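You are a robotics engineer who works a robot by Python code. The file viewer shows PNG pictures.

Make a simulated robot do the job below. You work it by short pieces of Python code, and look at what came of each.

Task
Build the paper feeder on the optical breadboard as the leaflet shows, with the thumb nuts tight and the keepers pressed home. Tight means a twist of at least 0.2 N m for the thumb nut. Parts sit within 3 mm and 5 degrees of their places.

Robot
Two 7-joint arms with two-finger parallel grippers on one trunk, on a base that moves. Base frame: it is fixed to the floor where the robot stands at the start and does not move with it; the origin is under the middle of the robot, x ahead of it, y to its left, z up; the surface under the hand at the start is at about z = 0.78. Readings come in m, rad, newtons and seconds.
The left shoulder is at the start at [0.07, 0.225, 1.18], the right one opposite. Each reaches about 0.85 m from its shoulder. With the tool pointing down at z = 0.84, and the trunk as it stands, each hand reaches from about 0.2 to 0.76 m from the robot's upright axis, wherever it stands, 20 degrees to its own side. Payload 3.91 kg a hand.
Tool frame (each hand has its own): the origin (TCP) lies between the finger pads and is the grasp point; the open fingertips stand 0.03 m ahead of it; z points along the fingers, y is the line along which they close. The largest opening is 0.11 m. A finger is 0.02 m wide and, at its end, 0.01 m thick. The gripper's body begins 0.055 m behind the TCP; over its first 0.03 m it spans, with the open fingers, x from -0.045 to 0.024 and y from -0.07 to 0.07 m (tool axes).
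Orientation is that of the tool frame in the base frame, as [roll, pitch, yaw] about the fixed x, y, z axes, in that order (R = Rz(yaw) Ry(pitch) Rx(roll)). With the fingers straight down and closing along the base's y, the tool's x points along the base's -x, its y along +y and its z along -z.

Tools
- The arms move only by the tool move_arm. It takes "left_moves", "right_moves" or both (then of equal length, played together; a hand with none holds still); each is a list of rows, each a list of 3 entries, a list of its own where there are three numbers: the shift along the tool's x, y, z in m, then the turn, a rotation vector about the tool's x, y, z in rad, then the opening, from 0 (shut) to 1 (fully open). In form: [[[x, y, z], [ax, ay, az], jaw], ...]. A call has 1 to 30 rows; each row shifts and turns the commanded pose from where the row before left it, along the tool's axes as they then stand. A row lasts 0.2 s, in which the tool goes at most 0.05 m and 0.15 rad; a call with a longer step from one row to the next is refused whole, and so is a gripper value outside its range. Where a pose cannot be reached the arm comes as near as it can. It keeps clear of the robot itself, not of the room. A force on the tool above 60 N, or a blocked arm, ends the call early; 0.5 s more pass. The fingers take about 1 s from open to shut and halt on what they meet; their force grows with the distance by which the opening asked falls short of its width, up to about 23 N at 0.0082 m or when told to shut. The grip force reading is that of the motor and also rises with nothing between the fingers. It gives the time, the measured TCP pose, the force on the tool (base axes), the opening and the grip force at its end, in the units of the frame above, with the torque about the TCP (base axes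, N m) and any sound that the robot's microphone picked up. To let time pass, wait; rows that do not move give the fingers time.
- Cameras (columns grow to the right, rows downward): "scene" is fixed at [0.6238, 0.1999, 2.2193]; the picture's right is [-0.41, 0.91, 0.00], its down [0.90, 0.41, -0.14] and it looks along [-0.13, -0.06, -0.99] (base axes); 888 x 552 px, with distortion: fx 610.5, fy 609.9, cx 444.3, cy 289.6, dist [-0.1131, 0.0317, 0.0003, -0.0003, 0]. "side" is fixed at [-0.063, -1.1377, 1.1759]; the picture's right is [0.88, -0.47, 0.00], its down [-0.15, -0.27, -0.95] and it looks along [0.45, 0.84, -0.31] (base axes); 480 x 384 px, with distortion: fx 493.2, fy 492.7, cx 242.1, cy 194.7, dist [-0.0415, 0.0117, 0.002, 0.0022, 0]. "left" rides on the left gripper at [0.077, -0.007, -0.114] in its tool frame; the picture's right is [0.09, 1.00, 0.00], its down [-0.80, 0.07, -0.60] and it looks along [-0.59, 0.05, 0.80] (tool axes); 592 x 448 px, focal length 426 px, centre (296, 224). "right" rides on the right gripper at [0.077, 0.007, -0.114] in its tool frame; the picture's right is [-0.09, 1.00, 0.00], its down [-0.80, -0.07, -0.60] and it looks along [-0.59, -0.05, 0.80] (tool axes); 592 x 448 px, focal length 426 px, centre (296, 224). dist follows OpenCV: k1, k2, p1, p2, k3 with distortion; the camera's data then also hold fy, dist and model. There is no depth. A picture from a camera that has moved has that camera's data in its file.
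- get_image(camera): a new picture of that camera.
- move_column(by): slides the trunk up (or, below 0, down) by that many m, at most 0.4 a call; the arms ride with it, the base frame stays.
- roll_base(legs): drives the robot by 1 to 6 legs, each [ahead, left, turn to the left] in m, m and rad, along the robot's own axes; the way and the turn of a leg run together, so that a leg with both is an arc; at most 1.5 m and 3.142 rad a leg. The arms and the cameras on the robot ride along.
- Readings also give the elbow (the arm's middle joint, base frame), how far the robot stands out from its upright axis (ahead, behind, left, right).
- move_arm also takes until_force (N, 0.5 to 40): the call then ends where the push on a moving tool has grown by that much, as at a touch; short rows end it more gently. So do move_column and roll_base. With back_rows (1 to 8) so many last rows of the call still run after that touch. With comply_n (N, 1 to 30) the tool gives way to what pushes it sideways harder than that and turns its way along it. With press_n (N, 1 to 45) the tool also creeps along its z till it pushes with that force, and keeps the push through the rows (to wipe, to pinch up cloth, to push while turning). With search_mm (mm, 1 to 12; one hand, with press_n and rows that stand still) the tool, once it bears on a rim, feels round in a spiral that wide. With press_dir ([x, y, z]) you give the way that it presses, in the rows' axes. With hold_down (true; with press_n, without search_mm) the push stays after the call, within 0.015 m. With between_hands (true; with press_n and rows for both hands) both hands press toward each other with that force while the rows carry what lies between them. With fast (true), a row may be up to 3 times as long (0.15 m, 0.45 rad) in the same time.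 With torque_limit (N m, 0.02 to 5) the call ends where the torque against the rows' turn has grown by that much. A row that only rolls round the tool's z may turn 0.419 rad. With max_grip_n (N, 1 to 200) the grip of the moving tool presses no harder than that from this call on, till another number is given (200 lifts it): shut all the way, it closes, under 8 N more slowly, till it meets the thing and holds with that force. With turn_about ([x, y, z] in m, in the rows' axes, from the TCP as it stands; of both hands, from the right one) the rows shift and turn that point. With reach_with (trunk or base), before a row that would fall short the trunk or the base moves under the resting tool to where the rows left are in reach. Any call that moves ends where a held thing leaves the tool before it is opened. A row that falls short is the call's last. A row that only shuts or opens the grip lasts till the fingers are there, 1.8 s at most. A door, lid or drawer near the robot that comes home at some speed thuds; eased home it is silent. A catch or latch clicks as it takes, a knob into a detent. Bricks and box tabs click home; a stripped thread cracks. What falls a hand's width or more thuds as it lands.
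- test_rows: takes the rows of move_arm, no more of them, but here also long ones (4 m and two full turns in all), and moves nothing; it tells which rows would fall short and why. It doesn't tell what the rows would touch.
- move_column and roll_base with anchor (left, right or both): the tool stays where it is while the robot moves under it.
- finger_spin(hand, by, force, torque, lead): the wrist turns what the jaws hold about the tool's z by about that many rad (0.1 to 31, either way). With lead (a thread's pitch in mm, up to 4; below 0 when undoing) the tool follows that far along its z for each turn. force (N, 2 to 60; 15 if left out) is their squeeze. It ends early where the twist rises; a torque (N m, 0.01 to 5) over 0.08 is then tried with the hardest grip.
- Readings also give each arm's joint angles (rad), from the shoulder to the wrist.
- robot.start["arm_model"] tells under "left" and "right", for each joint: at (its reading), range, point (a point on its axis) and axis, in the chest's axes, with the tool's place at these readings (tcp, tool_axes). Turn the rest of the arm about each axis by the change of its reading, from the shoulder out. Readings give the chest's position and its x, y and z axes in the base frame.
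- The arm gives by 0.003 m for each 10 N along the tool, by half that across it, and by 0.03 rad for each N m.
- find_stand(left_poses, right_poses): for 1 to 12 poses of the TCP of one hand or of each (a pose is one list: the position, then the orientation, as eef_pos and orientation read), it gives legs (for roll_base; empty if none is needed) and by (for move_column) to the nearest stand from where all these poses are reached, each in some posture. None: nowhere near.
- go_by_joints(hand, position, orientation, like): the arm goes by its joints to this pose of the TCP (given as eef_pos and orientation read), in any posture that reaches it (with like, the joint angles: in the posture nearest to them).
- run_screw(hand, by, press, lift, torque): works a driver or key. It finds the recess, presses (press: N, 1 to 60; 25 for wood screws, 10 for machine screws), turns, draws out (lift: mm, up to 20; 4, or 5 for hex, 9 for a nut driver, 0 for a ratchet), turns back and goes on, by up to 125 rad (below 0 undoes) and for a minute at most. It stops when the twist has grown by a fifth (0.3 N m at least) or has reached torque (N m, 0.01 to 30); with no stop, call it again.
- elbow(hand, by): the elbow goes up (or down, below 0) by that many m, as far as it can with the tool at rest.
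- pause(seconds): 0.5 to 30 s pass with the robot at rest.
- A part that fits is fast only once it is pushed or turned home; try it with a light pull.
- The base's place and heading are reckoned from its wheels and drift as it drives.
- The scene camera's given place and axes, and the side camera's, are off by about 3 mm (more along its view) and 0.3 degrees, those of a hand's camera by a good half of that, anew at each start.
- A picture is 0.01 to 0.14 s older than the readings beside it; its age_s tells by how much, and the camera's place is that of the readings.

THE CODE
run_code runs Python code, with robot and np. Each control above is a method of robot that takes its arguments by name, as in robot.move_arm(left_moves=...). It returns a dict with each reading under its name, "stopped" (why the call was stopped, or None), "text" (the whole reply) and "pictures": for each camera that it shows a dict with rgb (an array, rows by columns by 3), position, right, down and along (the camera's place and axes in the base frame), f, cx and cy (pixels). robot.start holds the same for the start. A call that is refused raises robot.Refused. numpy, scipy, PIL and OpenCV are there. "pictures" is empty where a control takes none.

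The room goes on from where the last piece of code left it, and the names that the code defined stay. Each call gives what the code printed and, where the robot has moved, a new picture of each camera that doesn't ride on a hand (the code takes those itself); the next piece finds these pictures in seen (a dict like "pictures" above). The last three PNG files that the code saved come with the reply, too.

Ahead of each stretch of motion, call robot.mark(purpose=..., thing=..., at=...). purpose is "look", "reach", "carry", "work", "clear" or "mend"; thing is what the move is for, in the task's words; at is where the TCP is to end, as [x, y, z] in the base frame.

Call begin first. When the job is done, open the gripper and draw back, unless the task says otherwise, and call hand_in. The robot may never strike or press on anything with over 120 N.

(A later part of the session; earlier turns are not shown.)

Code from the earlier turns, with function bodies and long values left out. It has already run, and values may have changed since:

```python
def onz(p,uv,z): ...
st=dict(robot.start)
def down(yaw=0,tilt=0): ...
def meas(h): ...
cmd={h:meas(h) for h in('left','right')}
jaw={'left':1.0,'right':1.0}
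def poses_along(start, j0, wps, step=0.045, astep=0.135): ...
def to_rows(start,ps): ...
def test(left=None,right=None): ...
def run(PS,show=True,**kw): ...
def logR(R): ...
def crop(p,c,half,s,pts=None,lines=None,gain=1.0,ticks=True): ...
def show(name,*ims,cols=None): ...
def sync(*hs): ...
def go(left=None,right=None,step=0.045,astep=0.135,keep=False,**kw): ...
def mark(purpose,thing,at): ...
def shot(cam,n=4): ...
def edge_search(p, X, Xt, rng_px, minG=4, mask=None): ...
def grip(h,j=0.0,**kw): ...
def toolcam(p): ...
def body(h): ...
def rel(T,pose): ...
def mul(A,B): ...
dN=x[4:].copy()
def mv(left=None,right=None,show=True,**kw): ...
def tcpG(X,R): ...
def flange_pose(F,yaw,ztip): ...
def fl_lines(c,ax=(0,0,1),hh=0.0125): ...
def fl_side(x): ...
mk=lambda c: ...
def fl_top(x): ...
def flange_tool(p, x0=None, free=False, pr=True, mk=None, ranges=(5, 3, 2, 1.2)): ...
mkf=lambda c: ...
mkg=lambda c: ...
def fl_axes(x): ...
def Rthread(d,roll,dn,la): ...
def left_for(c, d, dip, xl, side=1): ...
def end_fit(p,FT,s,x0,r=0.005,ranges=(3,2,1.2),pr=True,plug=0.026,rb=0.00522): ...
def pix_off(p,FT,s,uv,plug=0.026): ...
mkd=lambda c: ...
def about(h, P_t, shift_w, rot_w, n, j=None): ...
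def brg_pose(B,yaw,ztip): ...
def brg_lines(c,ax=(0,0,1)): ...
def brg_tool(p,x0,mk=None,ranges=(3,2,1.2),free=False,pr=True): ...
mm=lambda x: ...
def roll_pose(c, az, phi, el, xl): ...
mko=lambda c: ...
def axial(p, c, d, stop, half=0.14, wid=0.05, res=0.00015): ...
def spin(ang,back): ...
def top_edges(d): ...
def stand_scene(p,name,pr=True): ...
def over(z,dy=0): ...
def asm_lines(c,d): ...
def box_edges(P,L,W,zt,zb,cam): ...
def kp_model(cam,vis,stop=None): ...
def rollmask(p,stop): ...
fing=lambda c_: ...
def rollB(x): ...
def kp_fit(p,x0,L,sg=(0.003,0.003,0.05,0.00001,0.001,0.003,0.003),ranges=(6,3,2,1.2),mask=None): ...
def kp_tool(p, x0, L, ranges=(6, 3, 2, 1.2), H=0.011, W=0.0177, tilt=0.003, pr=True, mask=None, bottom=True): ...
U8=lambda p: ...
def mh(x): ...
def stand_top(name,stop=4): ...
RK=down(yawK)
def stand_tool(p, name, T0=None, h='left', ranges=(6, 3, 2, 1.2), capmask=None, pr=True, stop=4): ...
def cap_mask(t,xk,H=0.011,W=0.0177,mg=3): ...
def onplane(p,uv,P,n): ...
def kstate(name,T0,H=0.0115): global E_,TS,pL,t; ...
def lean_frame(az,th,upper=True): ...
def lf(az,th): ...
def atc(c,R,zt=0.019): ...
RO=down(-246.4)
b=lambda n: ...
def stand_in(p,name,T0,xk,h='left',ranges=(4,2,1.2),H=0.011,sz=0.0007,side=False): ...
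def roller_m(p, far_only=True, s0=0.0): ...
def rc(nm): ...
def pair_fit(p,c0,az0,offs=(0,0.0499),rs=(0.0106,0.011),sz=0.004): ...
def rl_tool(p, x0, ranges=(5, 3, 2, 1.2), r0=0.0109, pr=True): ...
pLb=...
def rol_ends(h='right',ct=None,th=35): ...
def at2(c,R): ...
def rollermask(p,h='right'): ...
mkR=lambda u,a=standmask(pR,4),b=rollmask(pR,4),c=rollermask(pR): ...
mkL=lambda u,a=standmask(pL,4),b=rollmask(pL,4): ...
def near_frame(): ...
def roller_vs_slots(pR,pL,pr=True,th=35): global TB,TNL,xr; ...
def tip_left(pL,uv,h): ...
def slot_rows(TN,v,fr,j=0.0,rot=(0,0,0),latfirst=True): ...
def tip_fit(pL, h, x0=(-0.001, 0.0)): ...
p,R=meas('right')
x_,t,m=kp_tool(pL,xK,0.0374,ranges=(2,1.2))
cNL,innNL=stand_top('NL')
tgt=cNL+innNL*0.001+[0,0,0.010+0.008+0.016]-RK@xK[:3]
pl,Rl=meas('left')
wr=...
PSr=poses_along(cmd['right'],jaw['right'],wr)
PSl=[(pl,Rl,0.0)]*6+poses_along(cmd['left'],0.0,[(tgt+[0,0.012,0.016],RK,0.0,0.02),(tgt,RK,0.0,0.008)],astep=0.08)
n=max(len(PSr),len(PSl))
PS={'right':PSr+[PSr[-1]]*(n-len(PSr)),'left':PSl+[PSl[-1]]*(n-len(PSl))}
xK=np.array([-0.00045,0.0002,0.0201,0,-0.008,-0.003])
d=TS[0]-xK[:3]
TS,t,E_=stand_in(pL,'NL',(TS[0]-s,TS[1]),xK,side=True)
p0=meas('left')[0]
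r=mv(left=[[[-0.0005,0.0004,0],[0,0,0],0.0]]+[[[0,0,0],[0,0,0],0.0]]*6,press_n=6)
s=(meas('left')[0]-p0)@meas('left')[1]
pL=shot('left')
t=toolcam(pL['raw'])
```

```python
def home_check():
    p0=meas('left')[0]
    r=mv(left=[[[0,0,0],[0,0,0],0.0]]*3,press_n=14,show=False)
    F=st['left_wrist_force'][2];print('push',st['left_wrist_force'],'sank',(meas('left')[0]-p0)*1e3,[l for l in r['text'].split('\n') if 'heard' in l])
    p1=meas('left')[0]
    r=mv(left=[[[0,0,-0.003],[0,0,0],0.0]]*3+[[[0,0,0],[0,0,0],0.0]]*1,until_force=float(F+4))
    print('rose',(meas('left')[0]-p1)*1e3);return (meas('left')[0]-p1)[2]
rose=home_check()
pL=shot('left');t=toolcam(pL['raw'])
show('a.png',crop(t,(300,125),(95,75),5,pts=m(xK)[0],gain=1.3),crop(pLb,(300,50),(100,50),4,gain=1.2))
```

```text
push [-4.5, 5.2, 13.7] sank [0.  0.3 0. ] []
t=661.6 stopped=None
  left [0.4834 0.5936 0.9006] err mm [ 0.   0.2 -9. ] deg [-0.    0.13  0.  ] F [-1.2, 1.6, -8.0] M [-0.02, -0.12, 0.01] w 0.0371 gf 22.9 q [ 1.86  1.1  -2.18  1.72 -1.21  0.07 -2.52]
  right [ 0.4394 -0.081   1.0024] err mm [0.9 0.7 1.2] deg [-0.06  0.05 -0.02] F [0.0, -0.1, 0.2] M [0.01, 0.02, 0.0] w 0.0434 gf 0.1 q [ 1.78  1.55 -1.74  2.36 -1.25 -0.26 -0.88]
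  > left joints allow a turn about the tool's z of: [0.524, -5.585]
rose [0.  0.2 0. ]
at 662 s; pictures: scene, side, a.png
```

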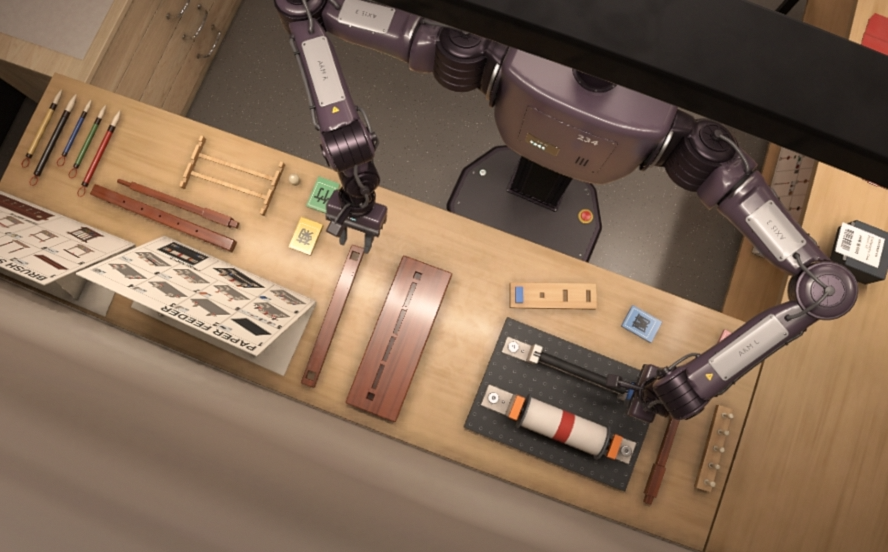

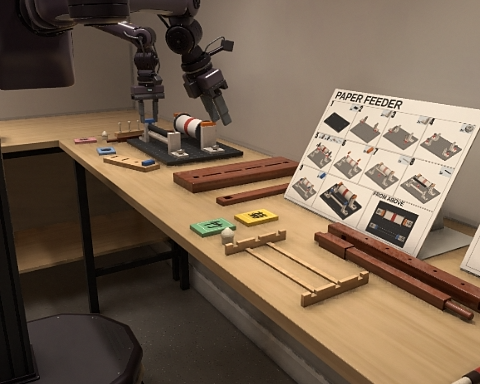

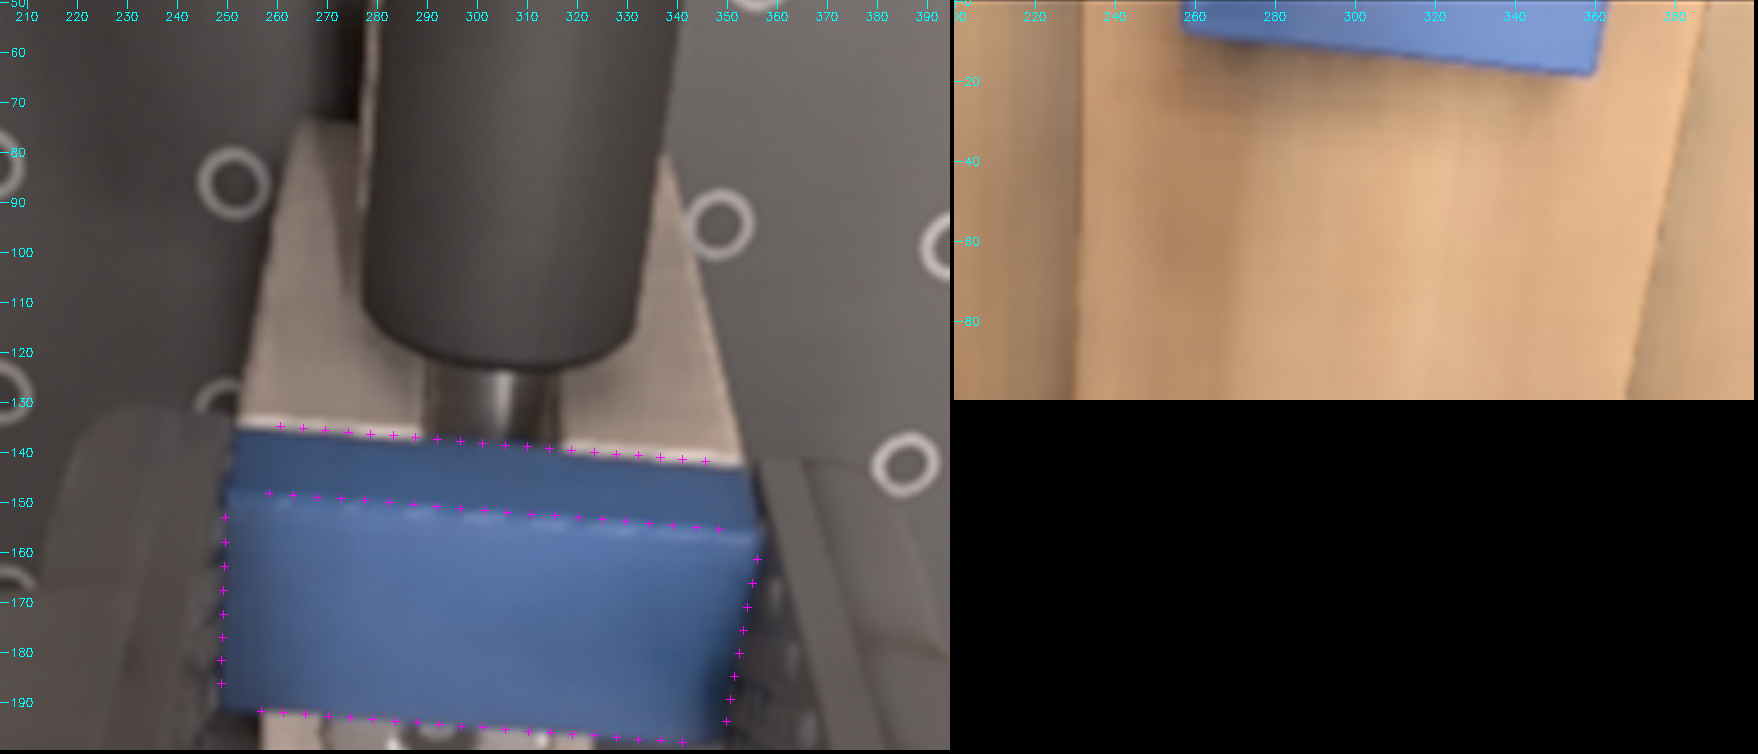

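```python
p,R=meas('left')
mark('clear','blue keeper',p+[0,0,0.035])
r=mv(left=[[[0,0,0.003],[0,0,0],0.1],[[0,0,0],[0,0,0],0.49],[[0,0,-0.012],[0,0,0],0.49],[[0,0,-0.023],[0,0,0],0.49]],show=False)
pL=shot('left');pNLdone=pL
A=onz(pLb,(256.5,7.5),0.8064);B=onz(pLb,(359.5,18.8),0.8064);print(np.linalg.norm(A-B),np.degrees(np.arctan2(*(A-B)[[1,0]])))
b2=(A+B)/2+RO[:,0]*0.00885;print(b2)
sync()
wl=[((0.455,0.52,0.942),down(-263),0.49),((0.39,0.33,0.915),down(-250),0.49),(b2+[0.002,0.006,0.062],RO,0.49),(b2+[0,0,0.032],RO,0.49,0.016)]
r=test(left=wl)
if 'every row' in r['text']:
    mark('reach','blue keeper',b2+[0,0,0.0205])
    r=go(left=wl)
    pL=shot('left')
    p,R=meas('left'); x0=np.r_[(b2-p)@R,0,0,0]
    xt,t,m=kp_tool(pL,x0,0.0374); print(np.round(xt[:3]*1e3,2),np.degrees(xt[3:]))
    show('a.png',crop(t,(300,150),(110,70),4,pts=m(xt)[0],gain=1.3),crop(pNLdone,(300,100),(90,80),4,gain=1.3))
```

```text
0.037661435885178014 23.67556000628948
[0.3761 0.2818 0.8064]
every row is in reach
t=667.2 stopped=None
  left [0.3781 0.282  0.8394] err mm [2.  0.2 1. ] deg [ 0.14 -0.04  0.4 ] F [-0.7, -0.1, 0.7] M [-0.02, 0.03, -0.02] w 0.0539 gf 0.0 q [ 1.56  0.37 -2.02  1.95 -1.15 -0.18 -1.19]
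  right [ 0.4395 -0.0822  1.0013] err mm [-0.6 -0.2 -0.5] deg [0.05 0.   0.02] F [-1.3, -1.5, -0.5] M [0.0, -0.02, 0.0] w 0.0434 gf 0.2 q [ 1.78  1.55 -1.74  2.36 -1.25 -0.26 -0.88]
  > left joints allow a turn about the tool's z of: [2.094, -4.189]
edges [76] med |r| 0.16 px sd [0.13 0.06 0.28 3.23 4.76 2.83]
[ 0.24  2.16 32.34] [ 0.0411 -1.7805  0.3005]
at 667 s; pictures: scene, side, a.png
```

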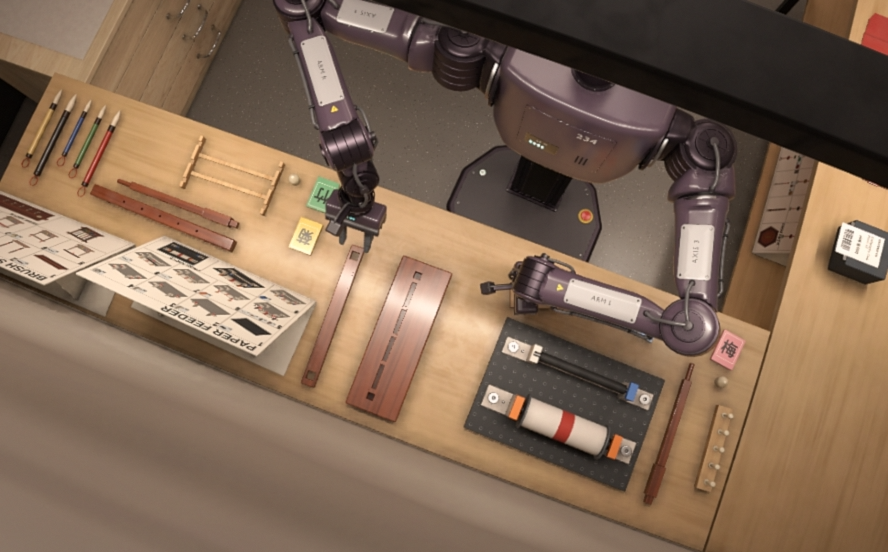

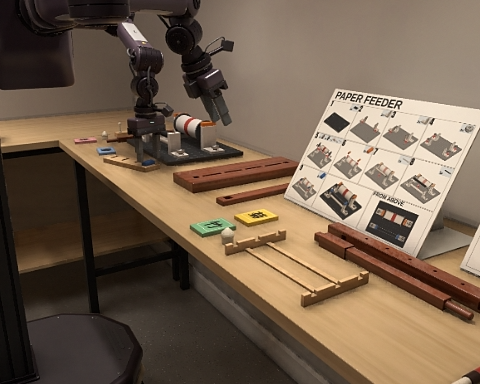

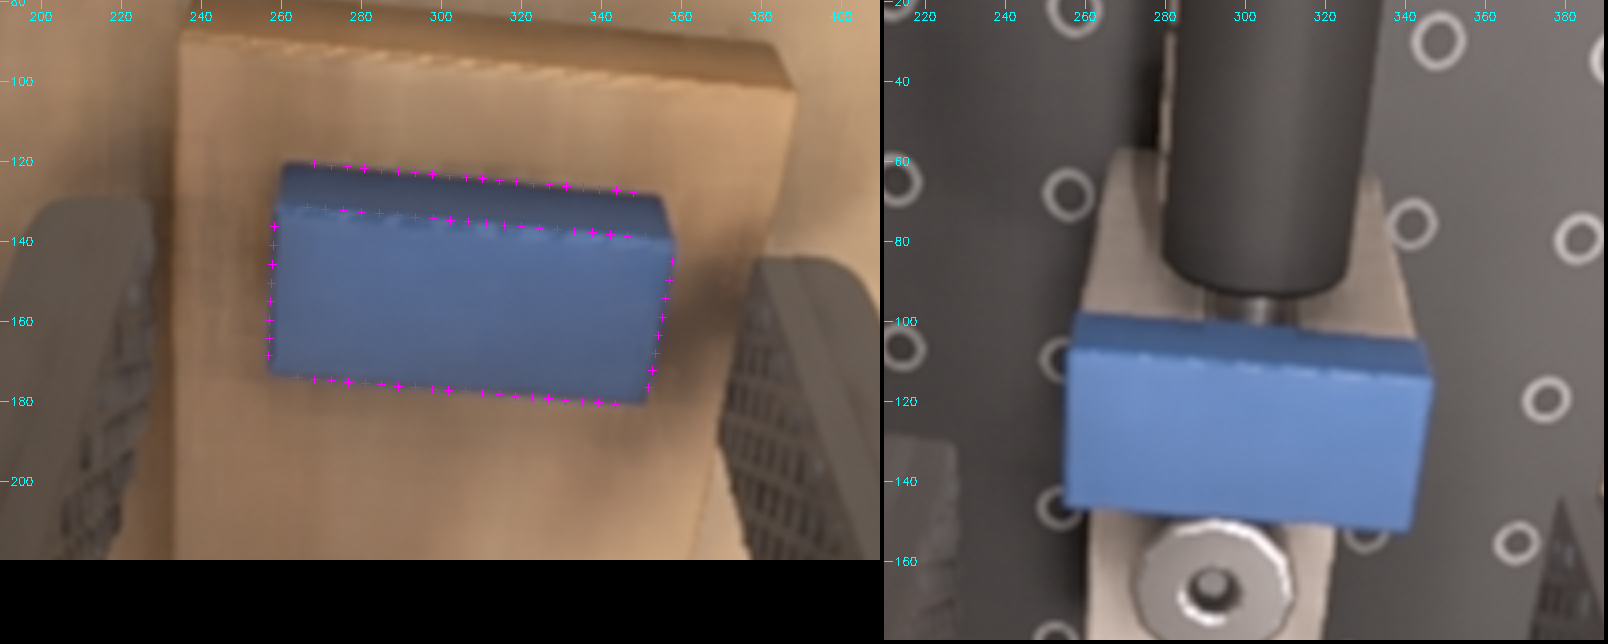

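```python
r=mv(left=[[[xt[0]+0.0003,xt[1]*0.65,0.005],[0,0,0],0.48],[[0,0,0.004],[0,0,0],0.46],[[0,0,xt[2]-0.0205-0.009],[0,0,0],0.44]],until_force=6,show=False)
pL=shot('left')
x1,t,m=kp_tool(pL,np.array([0,0,0.0205,0,0,0]),0.0374); print(np.round(x1[:3]*1e3,2),np.degrees(x1[3:]),st['left_wrist_force'])
if abs(x1[1])<0.002 and abs(x1[0])<0.0025 and 0.0187<x1[2]<0.023:
    r=grip('left',0.0)
    pL=shot('left')
    x2,t,m=kp_tool(pL,x1*[1,0,1,0,0,0],0.0374); print(np.round(x2[:3]*1e3,2),np.degrees(x2[3:]))
    xK=np.array([(x1[0]+x2[0])/2,0.0002,(x1[2]+x2[2])/2,0,-0.008,x2[5]])
    cNR,innNR=stand_top('NR')
    sync(); p=meas('left')[0]
    tgt=cNR+innNR*0.001+[0,0,0.010+0.008+0.016]-RK@xK[:3]; print(tgt)
    way=[(p+[0,0,0.02],None,0.0,0.012),(p+[0.012,0.01,0.075],down(-250),0.0),((0.445,0.335,0.935),down(-261),0.0),(tgt+[-0.012,-0.006,0.008],RK,0.0),(tgt,RK,0.0,0.01)]
    r=test(left=way)
    if 'every row' in r['text'] and st['left_grip_width']>0.033:
        mark('carry','blue keeper',cNR+[0,0,0.010]-RK@xK[:3])
        r=go(left=way)
        pL=shot('left')
        TS,t,E_=stand_tool(pL,'NR',capmask=cap_mask(toolcam(pL['raw']),xK))
        print('stand - keeper',np.round((TS[0]-xK[:3])*1e3,2),'rot',np.degrees(logR(TS[1]@np.diag([1,-1,-1.]))))
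        show('a.png',crop(t,(300,105),(100,105),4.5,pts=np.r_[E_[0],m(xK)[0]],gain=1.3))
```

```text
edges [29] med |r| 0.19 px sd [0.16 0.05 0.31 2.99 3.03 5.01]
[-0.23  2.3  21.34] [-0.0075  0.0357 -0.7935] [-0.2, -0.7, 0.1]
at 668 s; pictures: scene, side
```

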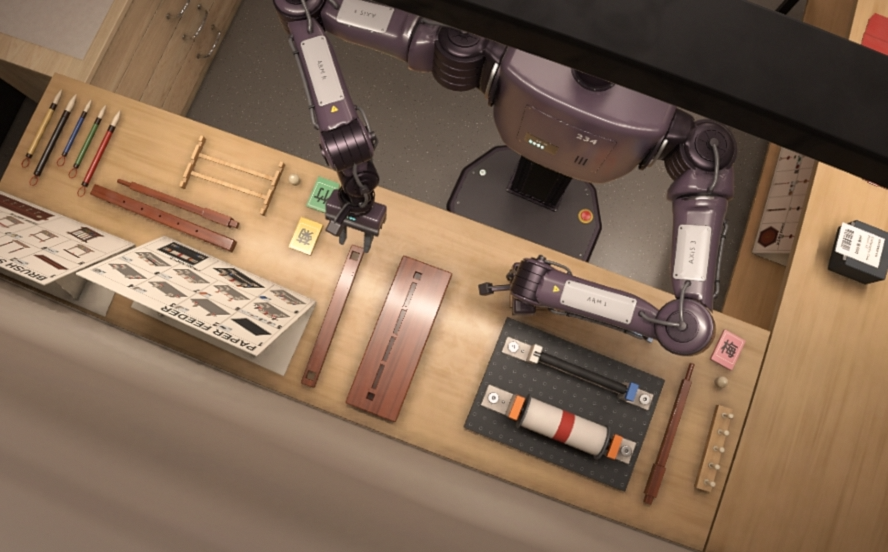

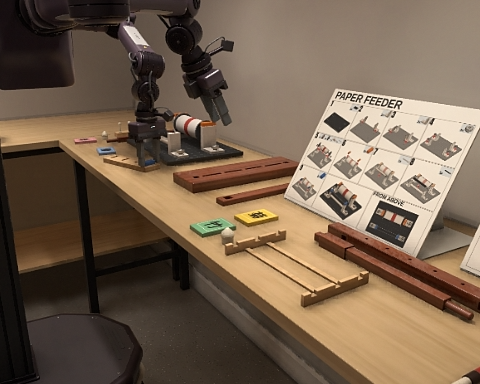

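```python
x1,t,m=kp_tool(pL,np.array([0.001,0.002,0.021,0,0,0]),0.0374,ranges=(8,5,3,2,1.2)); print(np.round(x1[:3]*1e3,2),np.degrees(x1[3:]),meas('left')[0])
show('a.png',crop(t,(300,150),(110,70),5,pts=m(x1)[0],gain=1.3))
```

```text
edges [37] med |r| 0.19 px sd [0.22 0.06 0.45 3.02 9.39 4.02]
[ 1.65  2.27 21.58] [-0.0147 -5.307   0.3091] [0.3782 0.2807 0.8274]
at 668 s; pictures: a.png
```

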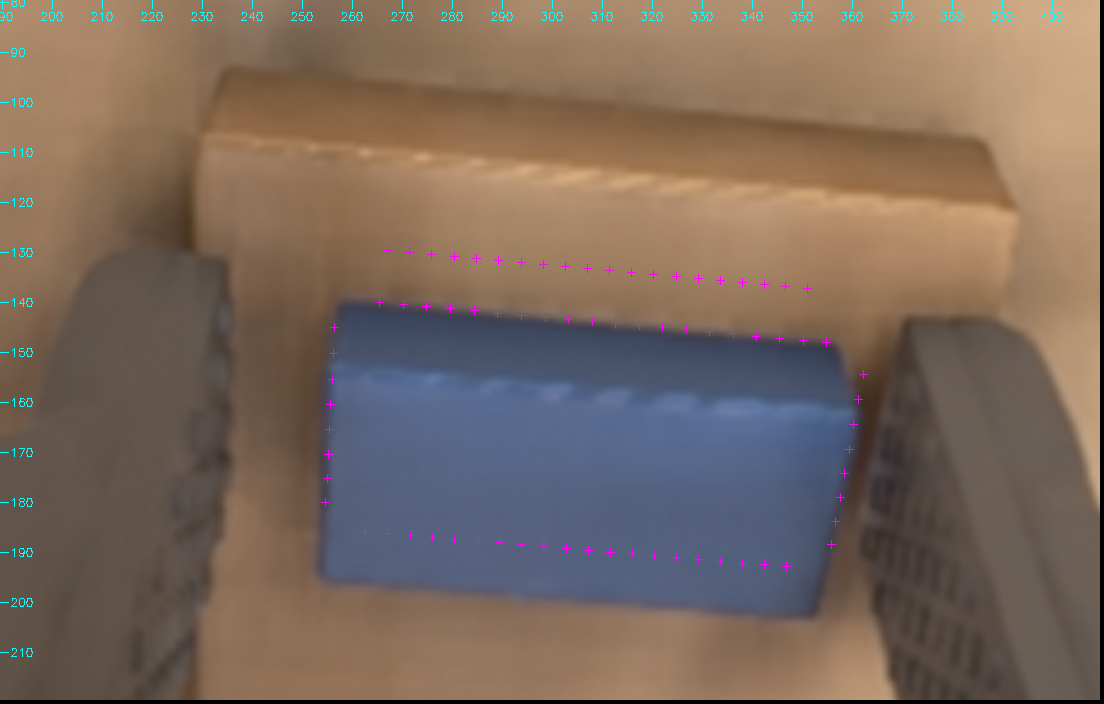

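```python
x1,t,m=kp_tool(pL,np.array([-0.0028,0.002,0.021,0,0,0]),0.0374,ranges=(4,3,2,1.2)); print(np.round(x1[:3]*1e3,2),np.degrees(x1[3:]))
r=mv(left=[[[x1[0]*0.6,x1[1]*0.75,0],[0,0,0],0.40],[[0,0,0],[0,0,0],0.0]])
pL=shot('left')
best=None
for xx in(-0.003,-0.0015,0.0,0.001):
    x_,t,m=kp_tool(pL,np.array([xx,0.0002,x1[2],0,0,0]),0.0374,ranges=(3,2,1.2),pr=False)
    n=len(edge_search(t,*m(x_),1.0,4,body('left'))[0]);print(n,np.round(x_[:3]*1e3,2),np.degrees(x_[3:]))
    if best is None or n>best[0]:best=(n,x_)
x2=best[1]
show('a.png',crop(t,(300,160),(90,55),5,pts=m(x2)[0],gain=1.3))
if best[0]>55 and st['left_grip_width']>0.033:
    xK=np.array([x2[0],0.0002,x2[2],0,-0.008,x2[5]])
    cNR,innNR=stand_top('NR')
    sync(); p=meas('left')[0]
    tgt=cNR+innNR*0.001+[0,0,0.010+0.008+0.016]-RK@xK[:3]; print(tgt)
    way=[(p+[0,0,0.02],None,0.0,0.012),(p+[0.012,0.01,0.075],down(-250),0.0),((0.445,0.335,0.935),down(-261),0.0),(tgt+[-0.012,-0.006,0.008],RK,0.0),(tgt,RK,0.0,0.01)]
    r=test(left=way)
    if 'every row' in r['text']:
        mark('carry','blue keeper',cNR+[0,0,0.010]-RK@xK[:3])
        r=go(left=way)
        pL=shot('left')
        TS,t,E_=stand_tool(pL,'NR',capmask=cap_mask(toolcam(pL['raw']),xK))
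        print('stand - keeper',np.round((TS[0]-xK[:3])*1e3,2),'rot',np.degrees(logR(TS[1]@np.diag([1,-1,-1.]))))
        show('b.png',crop(t,(300,105),(100,105),4.5,pts=np.r_[E_[0],m(xK)[0]],gain=1.3))
```

```text
edges [75] med |r| 0.18 px sd [0.14 0.05 0.25 3.04 5.51 2.89]
[-2.59  2.28 20.44] [ 0.0257 -1.3854  0.2586]
t=669.6 stopped=None
  left [0.3756 0.2803 0.8263] err mm [-0.4 -1.1 -1.1] deg [-0.26 -0.25 -0.  ] F [-0.4, -0.2, 0.9] M [-0.01, -0.03, -0.02] w 0.037 gf 23.0 q [ 1.52  0.36 -2.04  1.92 -1.13 -0.2  -1.2 ]
  right [ 0.4395 -0.0822  1.0013] err mm [0.  0.  0.1] deg [0. 0. 0.] F [-1.0, 0.2, -0.3] M [-0.03, 0.02, 0.01] w 0.0434 gf 0.0 q [ 1.78  1.55 -1.74  2.36 -1.25 -0.26 -0.88]
  > left joints allow a turn about the tool's z of: [2.094, -4.363]
70 [-0.85  0.56 18.41] [-0.0024 -1.9119 -0.2338]
71 [-1.1   0.43 18.92] [ 0.0141 -2.1242 -0.1827]
25 [-0.24  0.26 20.53] [ 0.0245 -0.0049 -2.096 ]
24 [ 0.64  0.23 21.21] [ 0.0023 -0.0186 -0.8803]
[0.493  0.3651 0.9229]
every row is in reach
t=671.7 stopped=None
  left [0.4915 0.3653 0.9228] err mm [-1.5  0.2 -0.1] deg [ 0.29 -0.19 -0.12] F [-0.3, -0.6, 0.8] M [0.03, 0.01, 0.01] w 0.037 gf 22.9 q [ 1.8   0.57 -2.02  1.79 -1.22  0.11 -1.92]
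  right [ 0.4395 -0.0822  1.0015] err mm [0.  0.  0.2] deg [0. 0. 0.] F [-1.0, 0.4, -1.3] M [-0.02, -0.04, -0.01] w 0.0434 gf 0.0 q [ 1.78  1.55 -1.74  2.36 -1.26 -0.26 -0.88]
  > left joints allow a turn about the tool's z of: [1.222, -4.887]
edges [97] med |r| 0.22 px sd [0.12 0.04 0.3  1.39 1.52 3.24]
stand - keeper [ 2.92 -1.25 34.71] rot [-0.1635  0.0814 -1.2887]
at 672 s; pictures: scene, side, a.png, b.png
```

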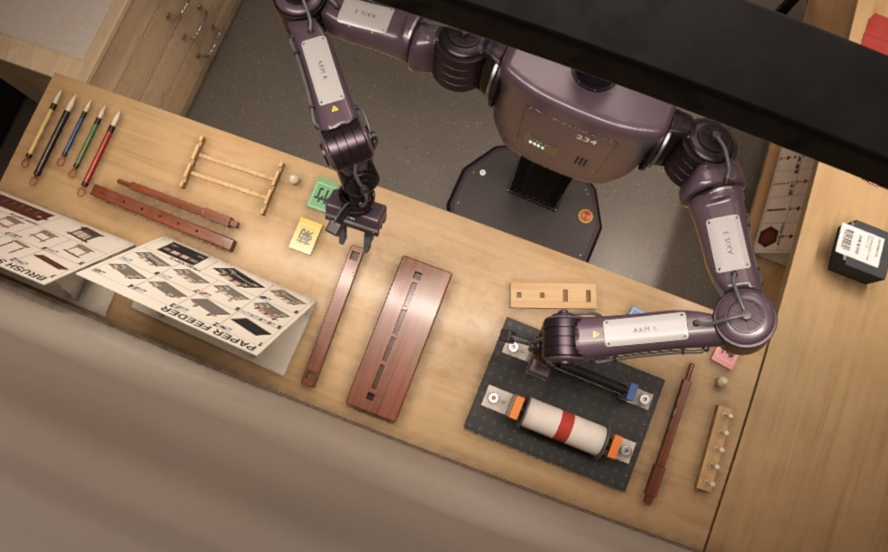

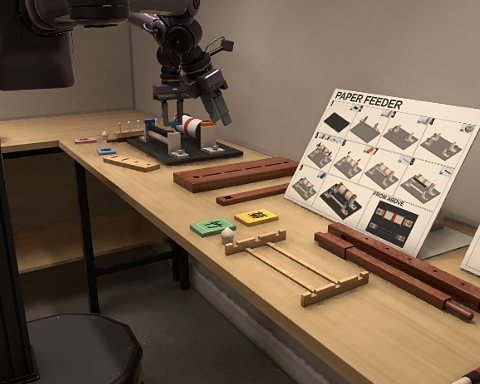

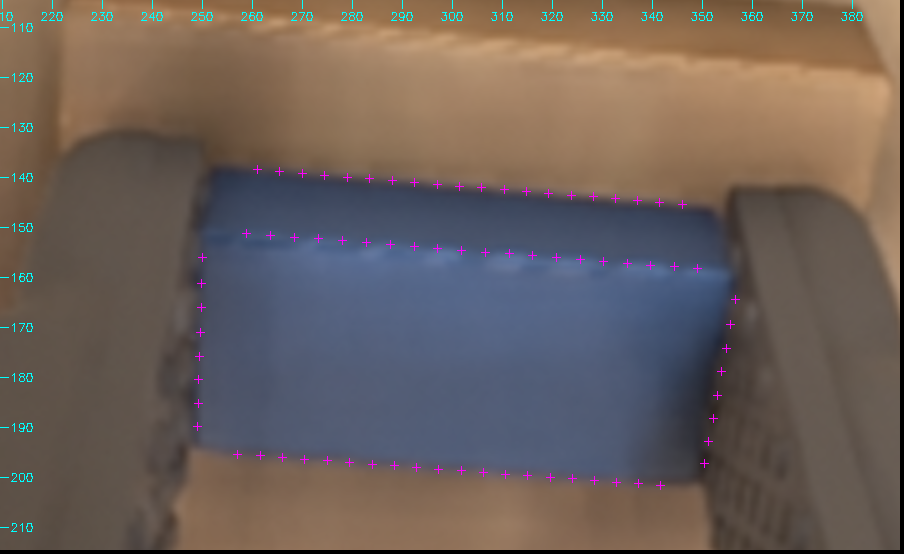

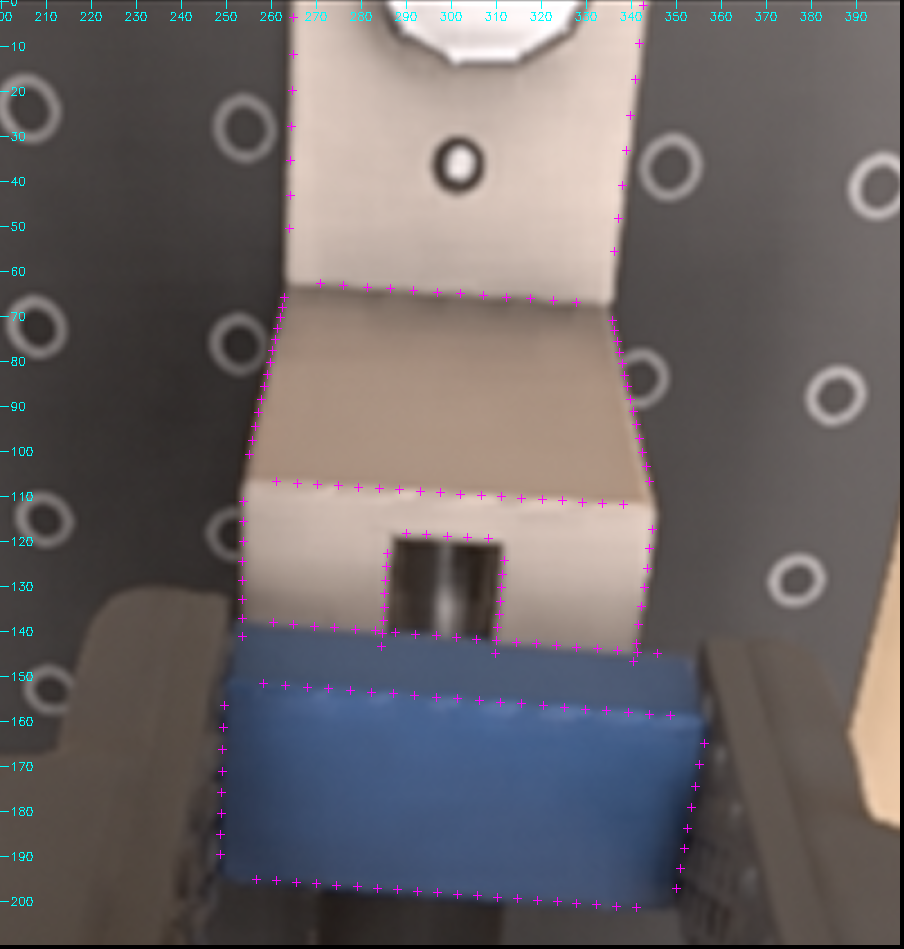

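```python
xK=np.array([-0.0013,0.0002,0.0193,0,-0.008,-0.003])
d=TS[0]-xK[:3]; s=np.array([d[0]-0.0012,d[1]*0.8,d[2]-0.018-0.0025]);print(s)
p0,Ra=meas('left')
r=mv(left=[[[s[0],s[1],s[2]*0.45],[0,0,-0.019],0.0],[[0,0,s[2]*0.35],[0,0,0],0.0],[[0,0,s[2]*0.2],[0,0,0],0.0]],until_force=5)
T0=rel(mul((p0,Ra),TS),meas('left'))
kstate('NR',T0,H=0.011)
show('a.png',crop(t,(300,125),(95,75),6,pts=np.r_[E_[0],m(xK)[0]],gain=1.3))
```

```text
[ 0.0019 -0.001   0.0138]
t=672.8 stopped=None
  left [0.4932 0.3633 0.9096] err mm [ 0.6 -0.2  0.6] deg [ 0.18  0.02 -0.17] F [0.1, -0.2, 0.8] M [0.02, 0.01, -0.03] w 0.037 gf 23.6 q [ 1.77  0.55 -2.03  1.76 -1.2   0.09 -1.91]
  right [ 0.4395 -0.0821  1.0013] err mm [ 0.   0.1 -0.2] deg [0. 0. 0.] F [0.1, 0.5, 0.1] M [-0.01, 0.01, 0.01] w 0.0434 gf 0.1 q [ 1.78  1.55 -1.74  2.36 -1.26 -0.26 -0.88]
  > left joints allow a turn about the tool's z of: [1.222, -4.887]
edges [82] med |r| 0.23 px sd [0.16 0.05 0.37 1.59 1.82 2.9 ]
stand top centre - keeper top centre (tool mm) [ 1.28  0.52 19.73] rot [-0.17 -0.02  0.14]
at 673 s; pictures: scene, side, a.png
```

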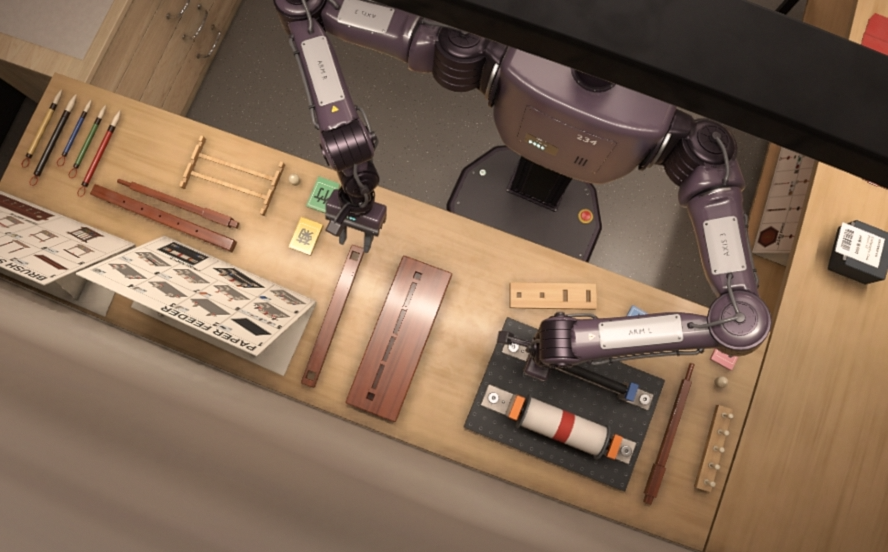

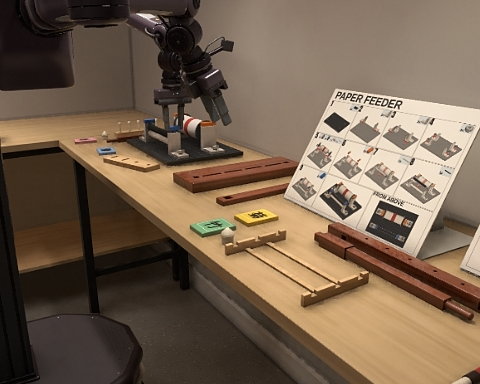

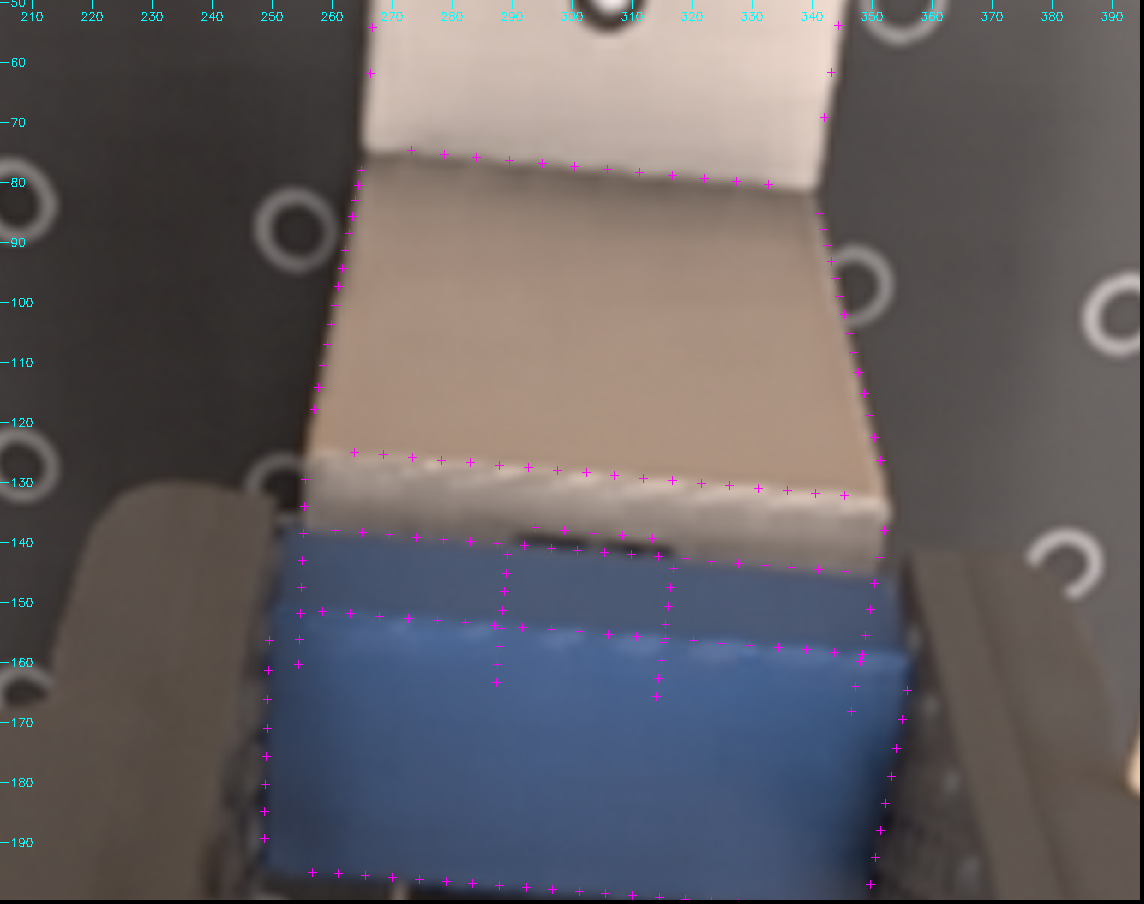

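```python
p0,Ra=meas('left')
mark('work','blue keeper',p0-[0,0,0.010])
r=mv(left=[[[0.0007,0.0005,0],[0,0,0],0.0]]+[[[0,0,0],[0,0,0],0.0]]*6,press_n=6)
s=(meas('left')[0]-p0)@meas('left')[1];print(s)
kstate('NR',rel(mul((p0,Ra),TS),meas('left')),H=0.011)
if 'snap' in r['text'] and s[2]>0.007:
    p0,Ra=meas('left');rose=home_check()
    kstate('NR',rel(mul((p0,Ra),TS),meas('left')),H=0.011)
show('a.png',crop(t,(300,125),(95,75),6,pts=m(xK)[0],gain=1.3))
```

```text
t=674.4 stopped=None
  left [0.4932 0.3632 0.8991] err mm [  0.5   0.6 -10.5] deg [-0.23 -0.01  0.06] F [-0.2, 3.6, 6.9] M [-0.03, 0.05, -0.02] w 0.037 gf 23.8 q [ 1.75  0.55 -2.04  1.75 -1.18  0.08 -1.91]
  right [ 0.4393 -0.0818  1.0014] err mm [-0.2  0.3  0.1] deg [0. 0. 0.] F [-0.5, 1.2, -0.3] M [0.01, 0.01, 0.0] w 0.0434 gf 0.1 q [ 1.78  1.55 -1.74  2.36 -1.26 -0.26 -0.88]
  > left joints allow a turn about the tool's z of: [1.222, -4.887]
  > heard: snap
[0.0001 0.     0.0105]
edges [57] med |r| 0.11 px sd [0.19 0.06 0.36 1.74 4.21 2.59]
stand top centre - keeper top centre (tool mm) [ 0.4  -0.29  8.98] rot [-0.04  0.85  0.01]
push [-3.7, 2.6, 13.8] sank [ 0.1  0.  -0.1] []
t=676.6 stopped=None
  left [0.4926 0.363  0.9022] err mm [-0.7 -0.2 -5.8] deg [ 0.29 -0.04 -0.06] F [0.1, 0.0, -0.2] M [0.0, 0.03, 0.02] w 0.037 gf 23.3 q [ 1.76  0.55 -2.03  1.76 -1.19  0.08 -1.91]
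  right [ 0.4395 -0.0811  1.0005] err mm [ 0.9  2.3 -1.7] deg [0.05 0.06 0.08] F [0.6, 0.3, -0.5] M [0.02, -0.02, 0.01] w 0.0434 gf 0.1 q [ 1.78  1.55 -1.74  2.36 -1.26 -0.26 -0.88]
  > left joints allow a turn about the tool's z of: [1.222, -4.887]
  > heard: pop
rose [-0.7 -0.2  3.2]
edges [57] med |r| 0.13 px sd [0.15 0.06 0.34 1.69 3.   2.79]
stand top centre - keeper top centre (tool mm) [-0.05 -0.34 12.  ] rot [-0.15  1.   -0.14]
at 677 s; pictures: scene, side, a.png
```

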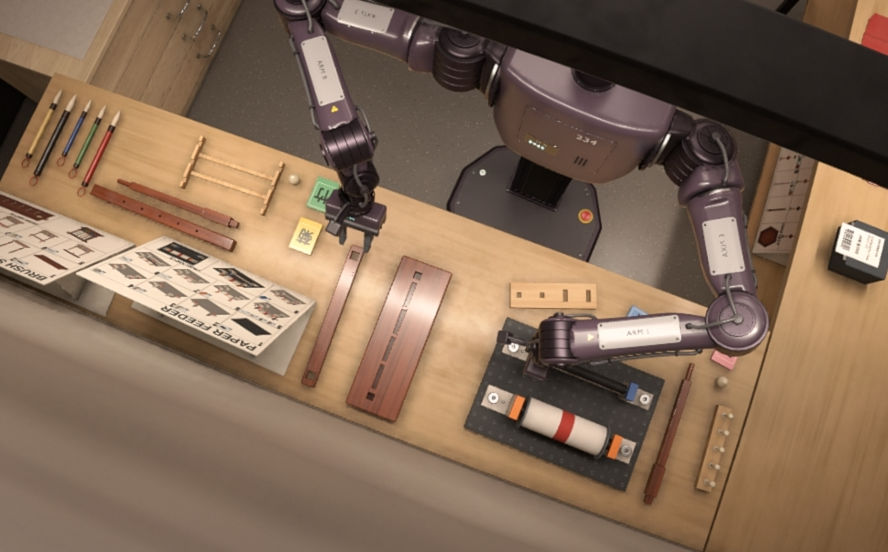

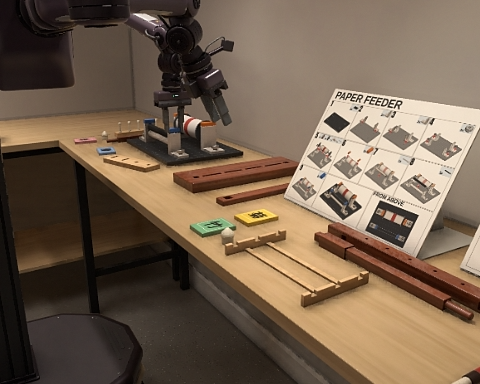

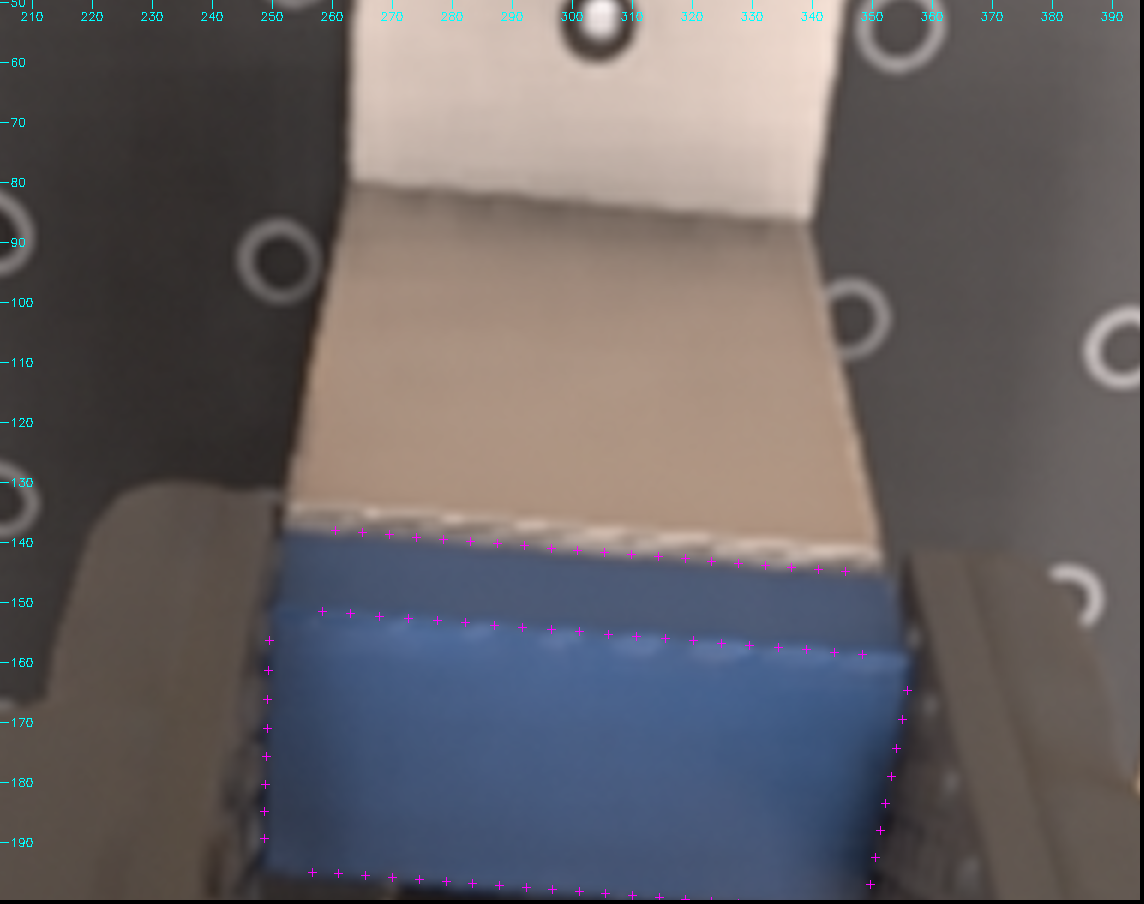

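```python
p0,Ra=meas('left')
mark('mend','blue keeper',p0-[0,0,0.003])
r=mv(left=[[[0,0,0],[0,0,0],0.0]]*5,press_n=12)
s=(meas('left')[0]-p0)@meas('left')[1];print(s)
kstate('NR',rel(mul((p0,Ra),TS),meas('left')),H=0.011)
show('a.png',crop(t,(300,125),(95,75),6,pts=m(xK)[0],gain=1.3))
```

```text
t=677.7 stopped=None
  left [0.492  0.3626 0.8997] err mm [-0.6 -0.4 -2.5] deg [0. 0. 0.] F [-1.4, 1.6, 13.2] M [0.03, 0.05, 0.02] w 0.037 gf 22.9 q [ 1.74  0.55 -2.04  1.75 -1.18  0.08 -1.91]
  right [ 0.4382 -0.0811  1.0013] err mm [-1.3  0.   0.8] deg [-0.06  0.11 -0.02] F [0.0, 0.8, 0.2] M [-0.01, -0.02, -0.02] w 0.0434 gf 0.1 q [ 1.78  1.55 -1.74  2.36 -1.26 -0.26 -0.88]
  > left joints allow a turn about the tool's z of: [1.222, -4.887]
[0.0004 0.0006 0.0025]
edges [57] med |r| 0.15 px sd [0.16 0.06 0.34 1.82 3.   2.75]
stand top centre - keeper top centre (tool mm) [-0.25 -0.43  8.68] rot [-0.15  1.01  0.08]
at 678 s; pictures: scene, side, a.png
```

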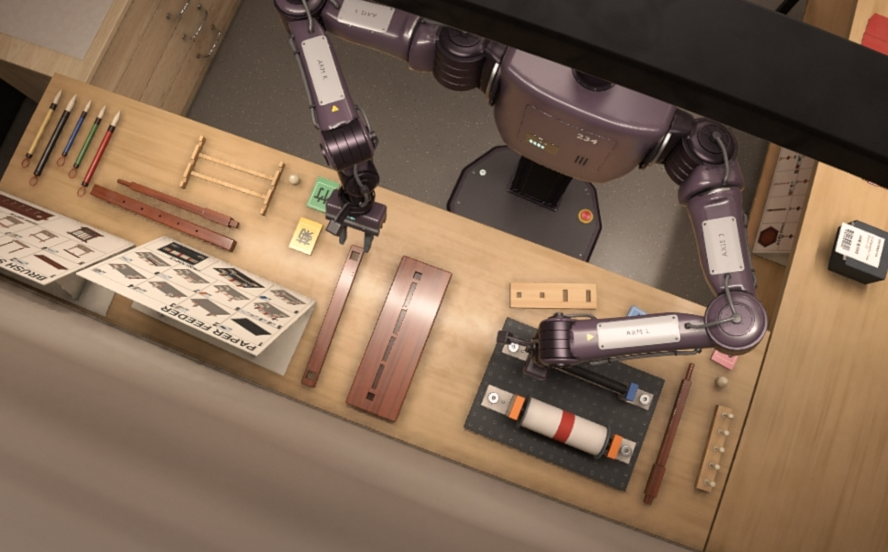

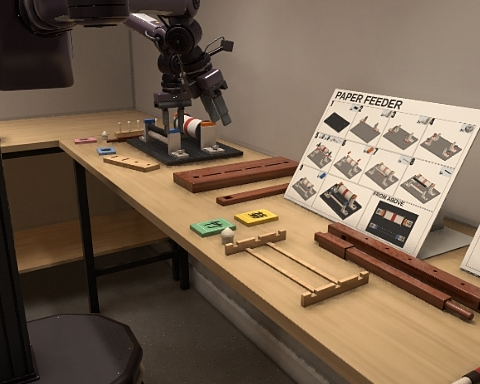

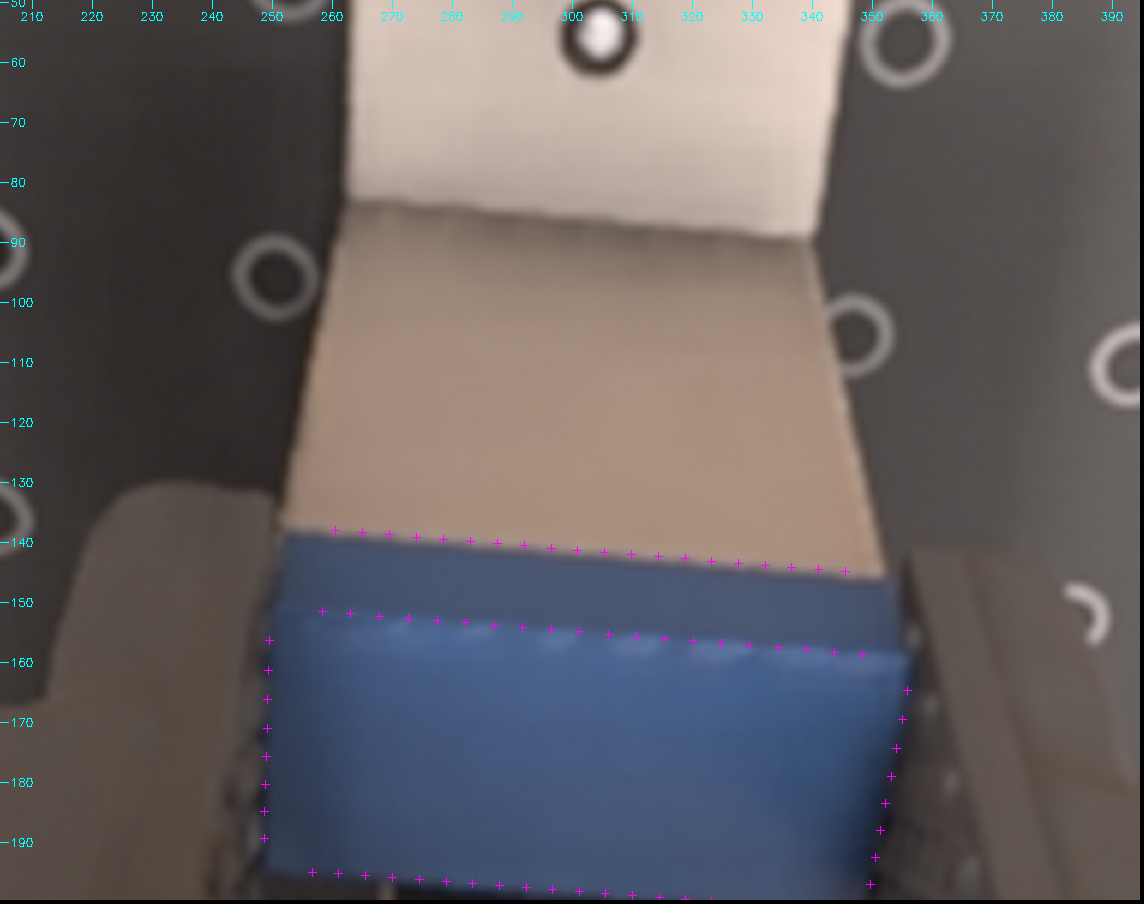

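```python
p0,Ra=meas('left')
r=mv(left=[[[0,0,-0.002],[0,0,0],0.0]]*2)
F=st['left_wrist_force'][2]
if 'heard' not in r['text']:
    r=mv(left=[[[0,0,-0.0005],[0,0,0],0.0]]*6+[[[0,0,0],[0,0,0],0.0]]*1,until_force=3)
print('rose',(meas('left')[0]-p0)*1e3)
kstate('NR',rel(mul((p0,Ra),TS),meas('left')),H=0.011)
```

```text
t=678.2 stopped=None
  left [0.4921 0.3626 0.8998] err mm [ 0.1  0.  -3.9] deg [-0.01  0.11  0.  ] F [-0.6, 2.2, 3.7] M [0.04, 0.02, 0.01] w 0.037 gf 23.1 q [ 1.75  0.55 -2.03  1.75 -1.18  0.08 -1.91]
  right [ 0.4397 -0.082   1.0013] err mm [ 1.5 -0.9  0. ] deg [0. 0. 0.] F [-0.2, 0.7, 0.2] M [-0.01, 0.03, 0.01] w 0.0434 gf 0.1 q [ 1.78  1.55 -1.74  2.36 -1.26 -0.26 -0.88]
  > left joints allow a turn about the tool's z of: [1.222, -4.887]
t=679.8 stopped=None
  left [0.492  0.3634 0.9019] err mm [-0.1  0.8 -0.9] deg [-0.11 -0.18 -0.  ] F [0.8, -0.8, 0.2] M [-0.01, -0.06, 0.02] w 0.037 gf 23.3 q [ 1.75  0.55 -2.03  1.76 -1.18  0.08 -1.91]
  right [ 0.4395 -0.0823  1.0014] err mm [-0.2 -0.3  0.1] deg [0. 0. 0.] F [-0.1, -0.6, -0.1] M [0.03, -0.01, 0.01] w 0.0434 gf 0.0 q [ 1.78  1.55 -1.74  2.36 -1.26 -0.26 -0.88]
  > left joints allow a turn about the tool's z of: [1.222, -4.887]
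rose [0.  0.8 2.2]
edges [57] med |r| 0.12 px sd [0.15 0.06 0.32 1.62 2.92 2.46]
stand top centre - keeper top centre (tool mm) [ 0.21 -0.59 10.58] rot [-0.25  0.92 -0.06]
at 680 s; pictures: scene, side
```

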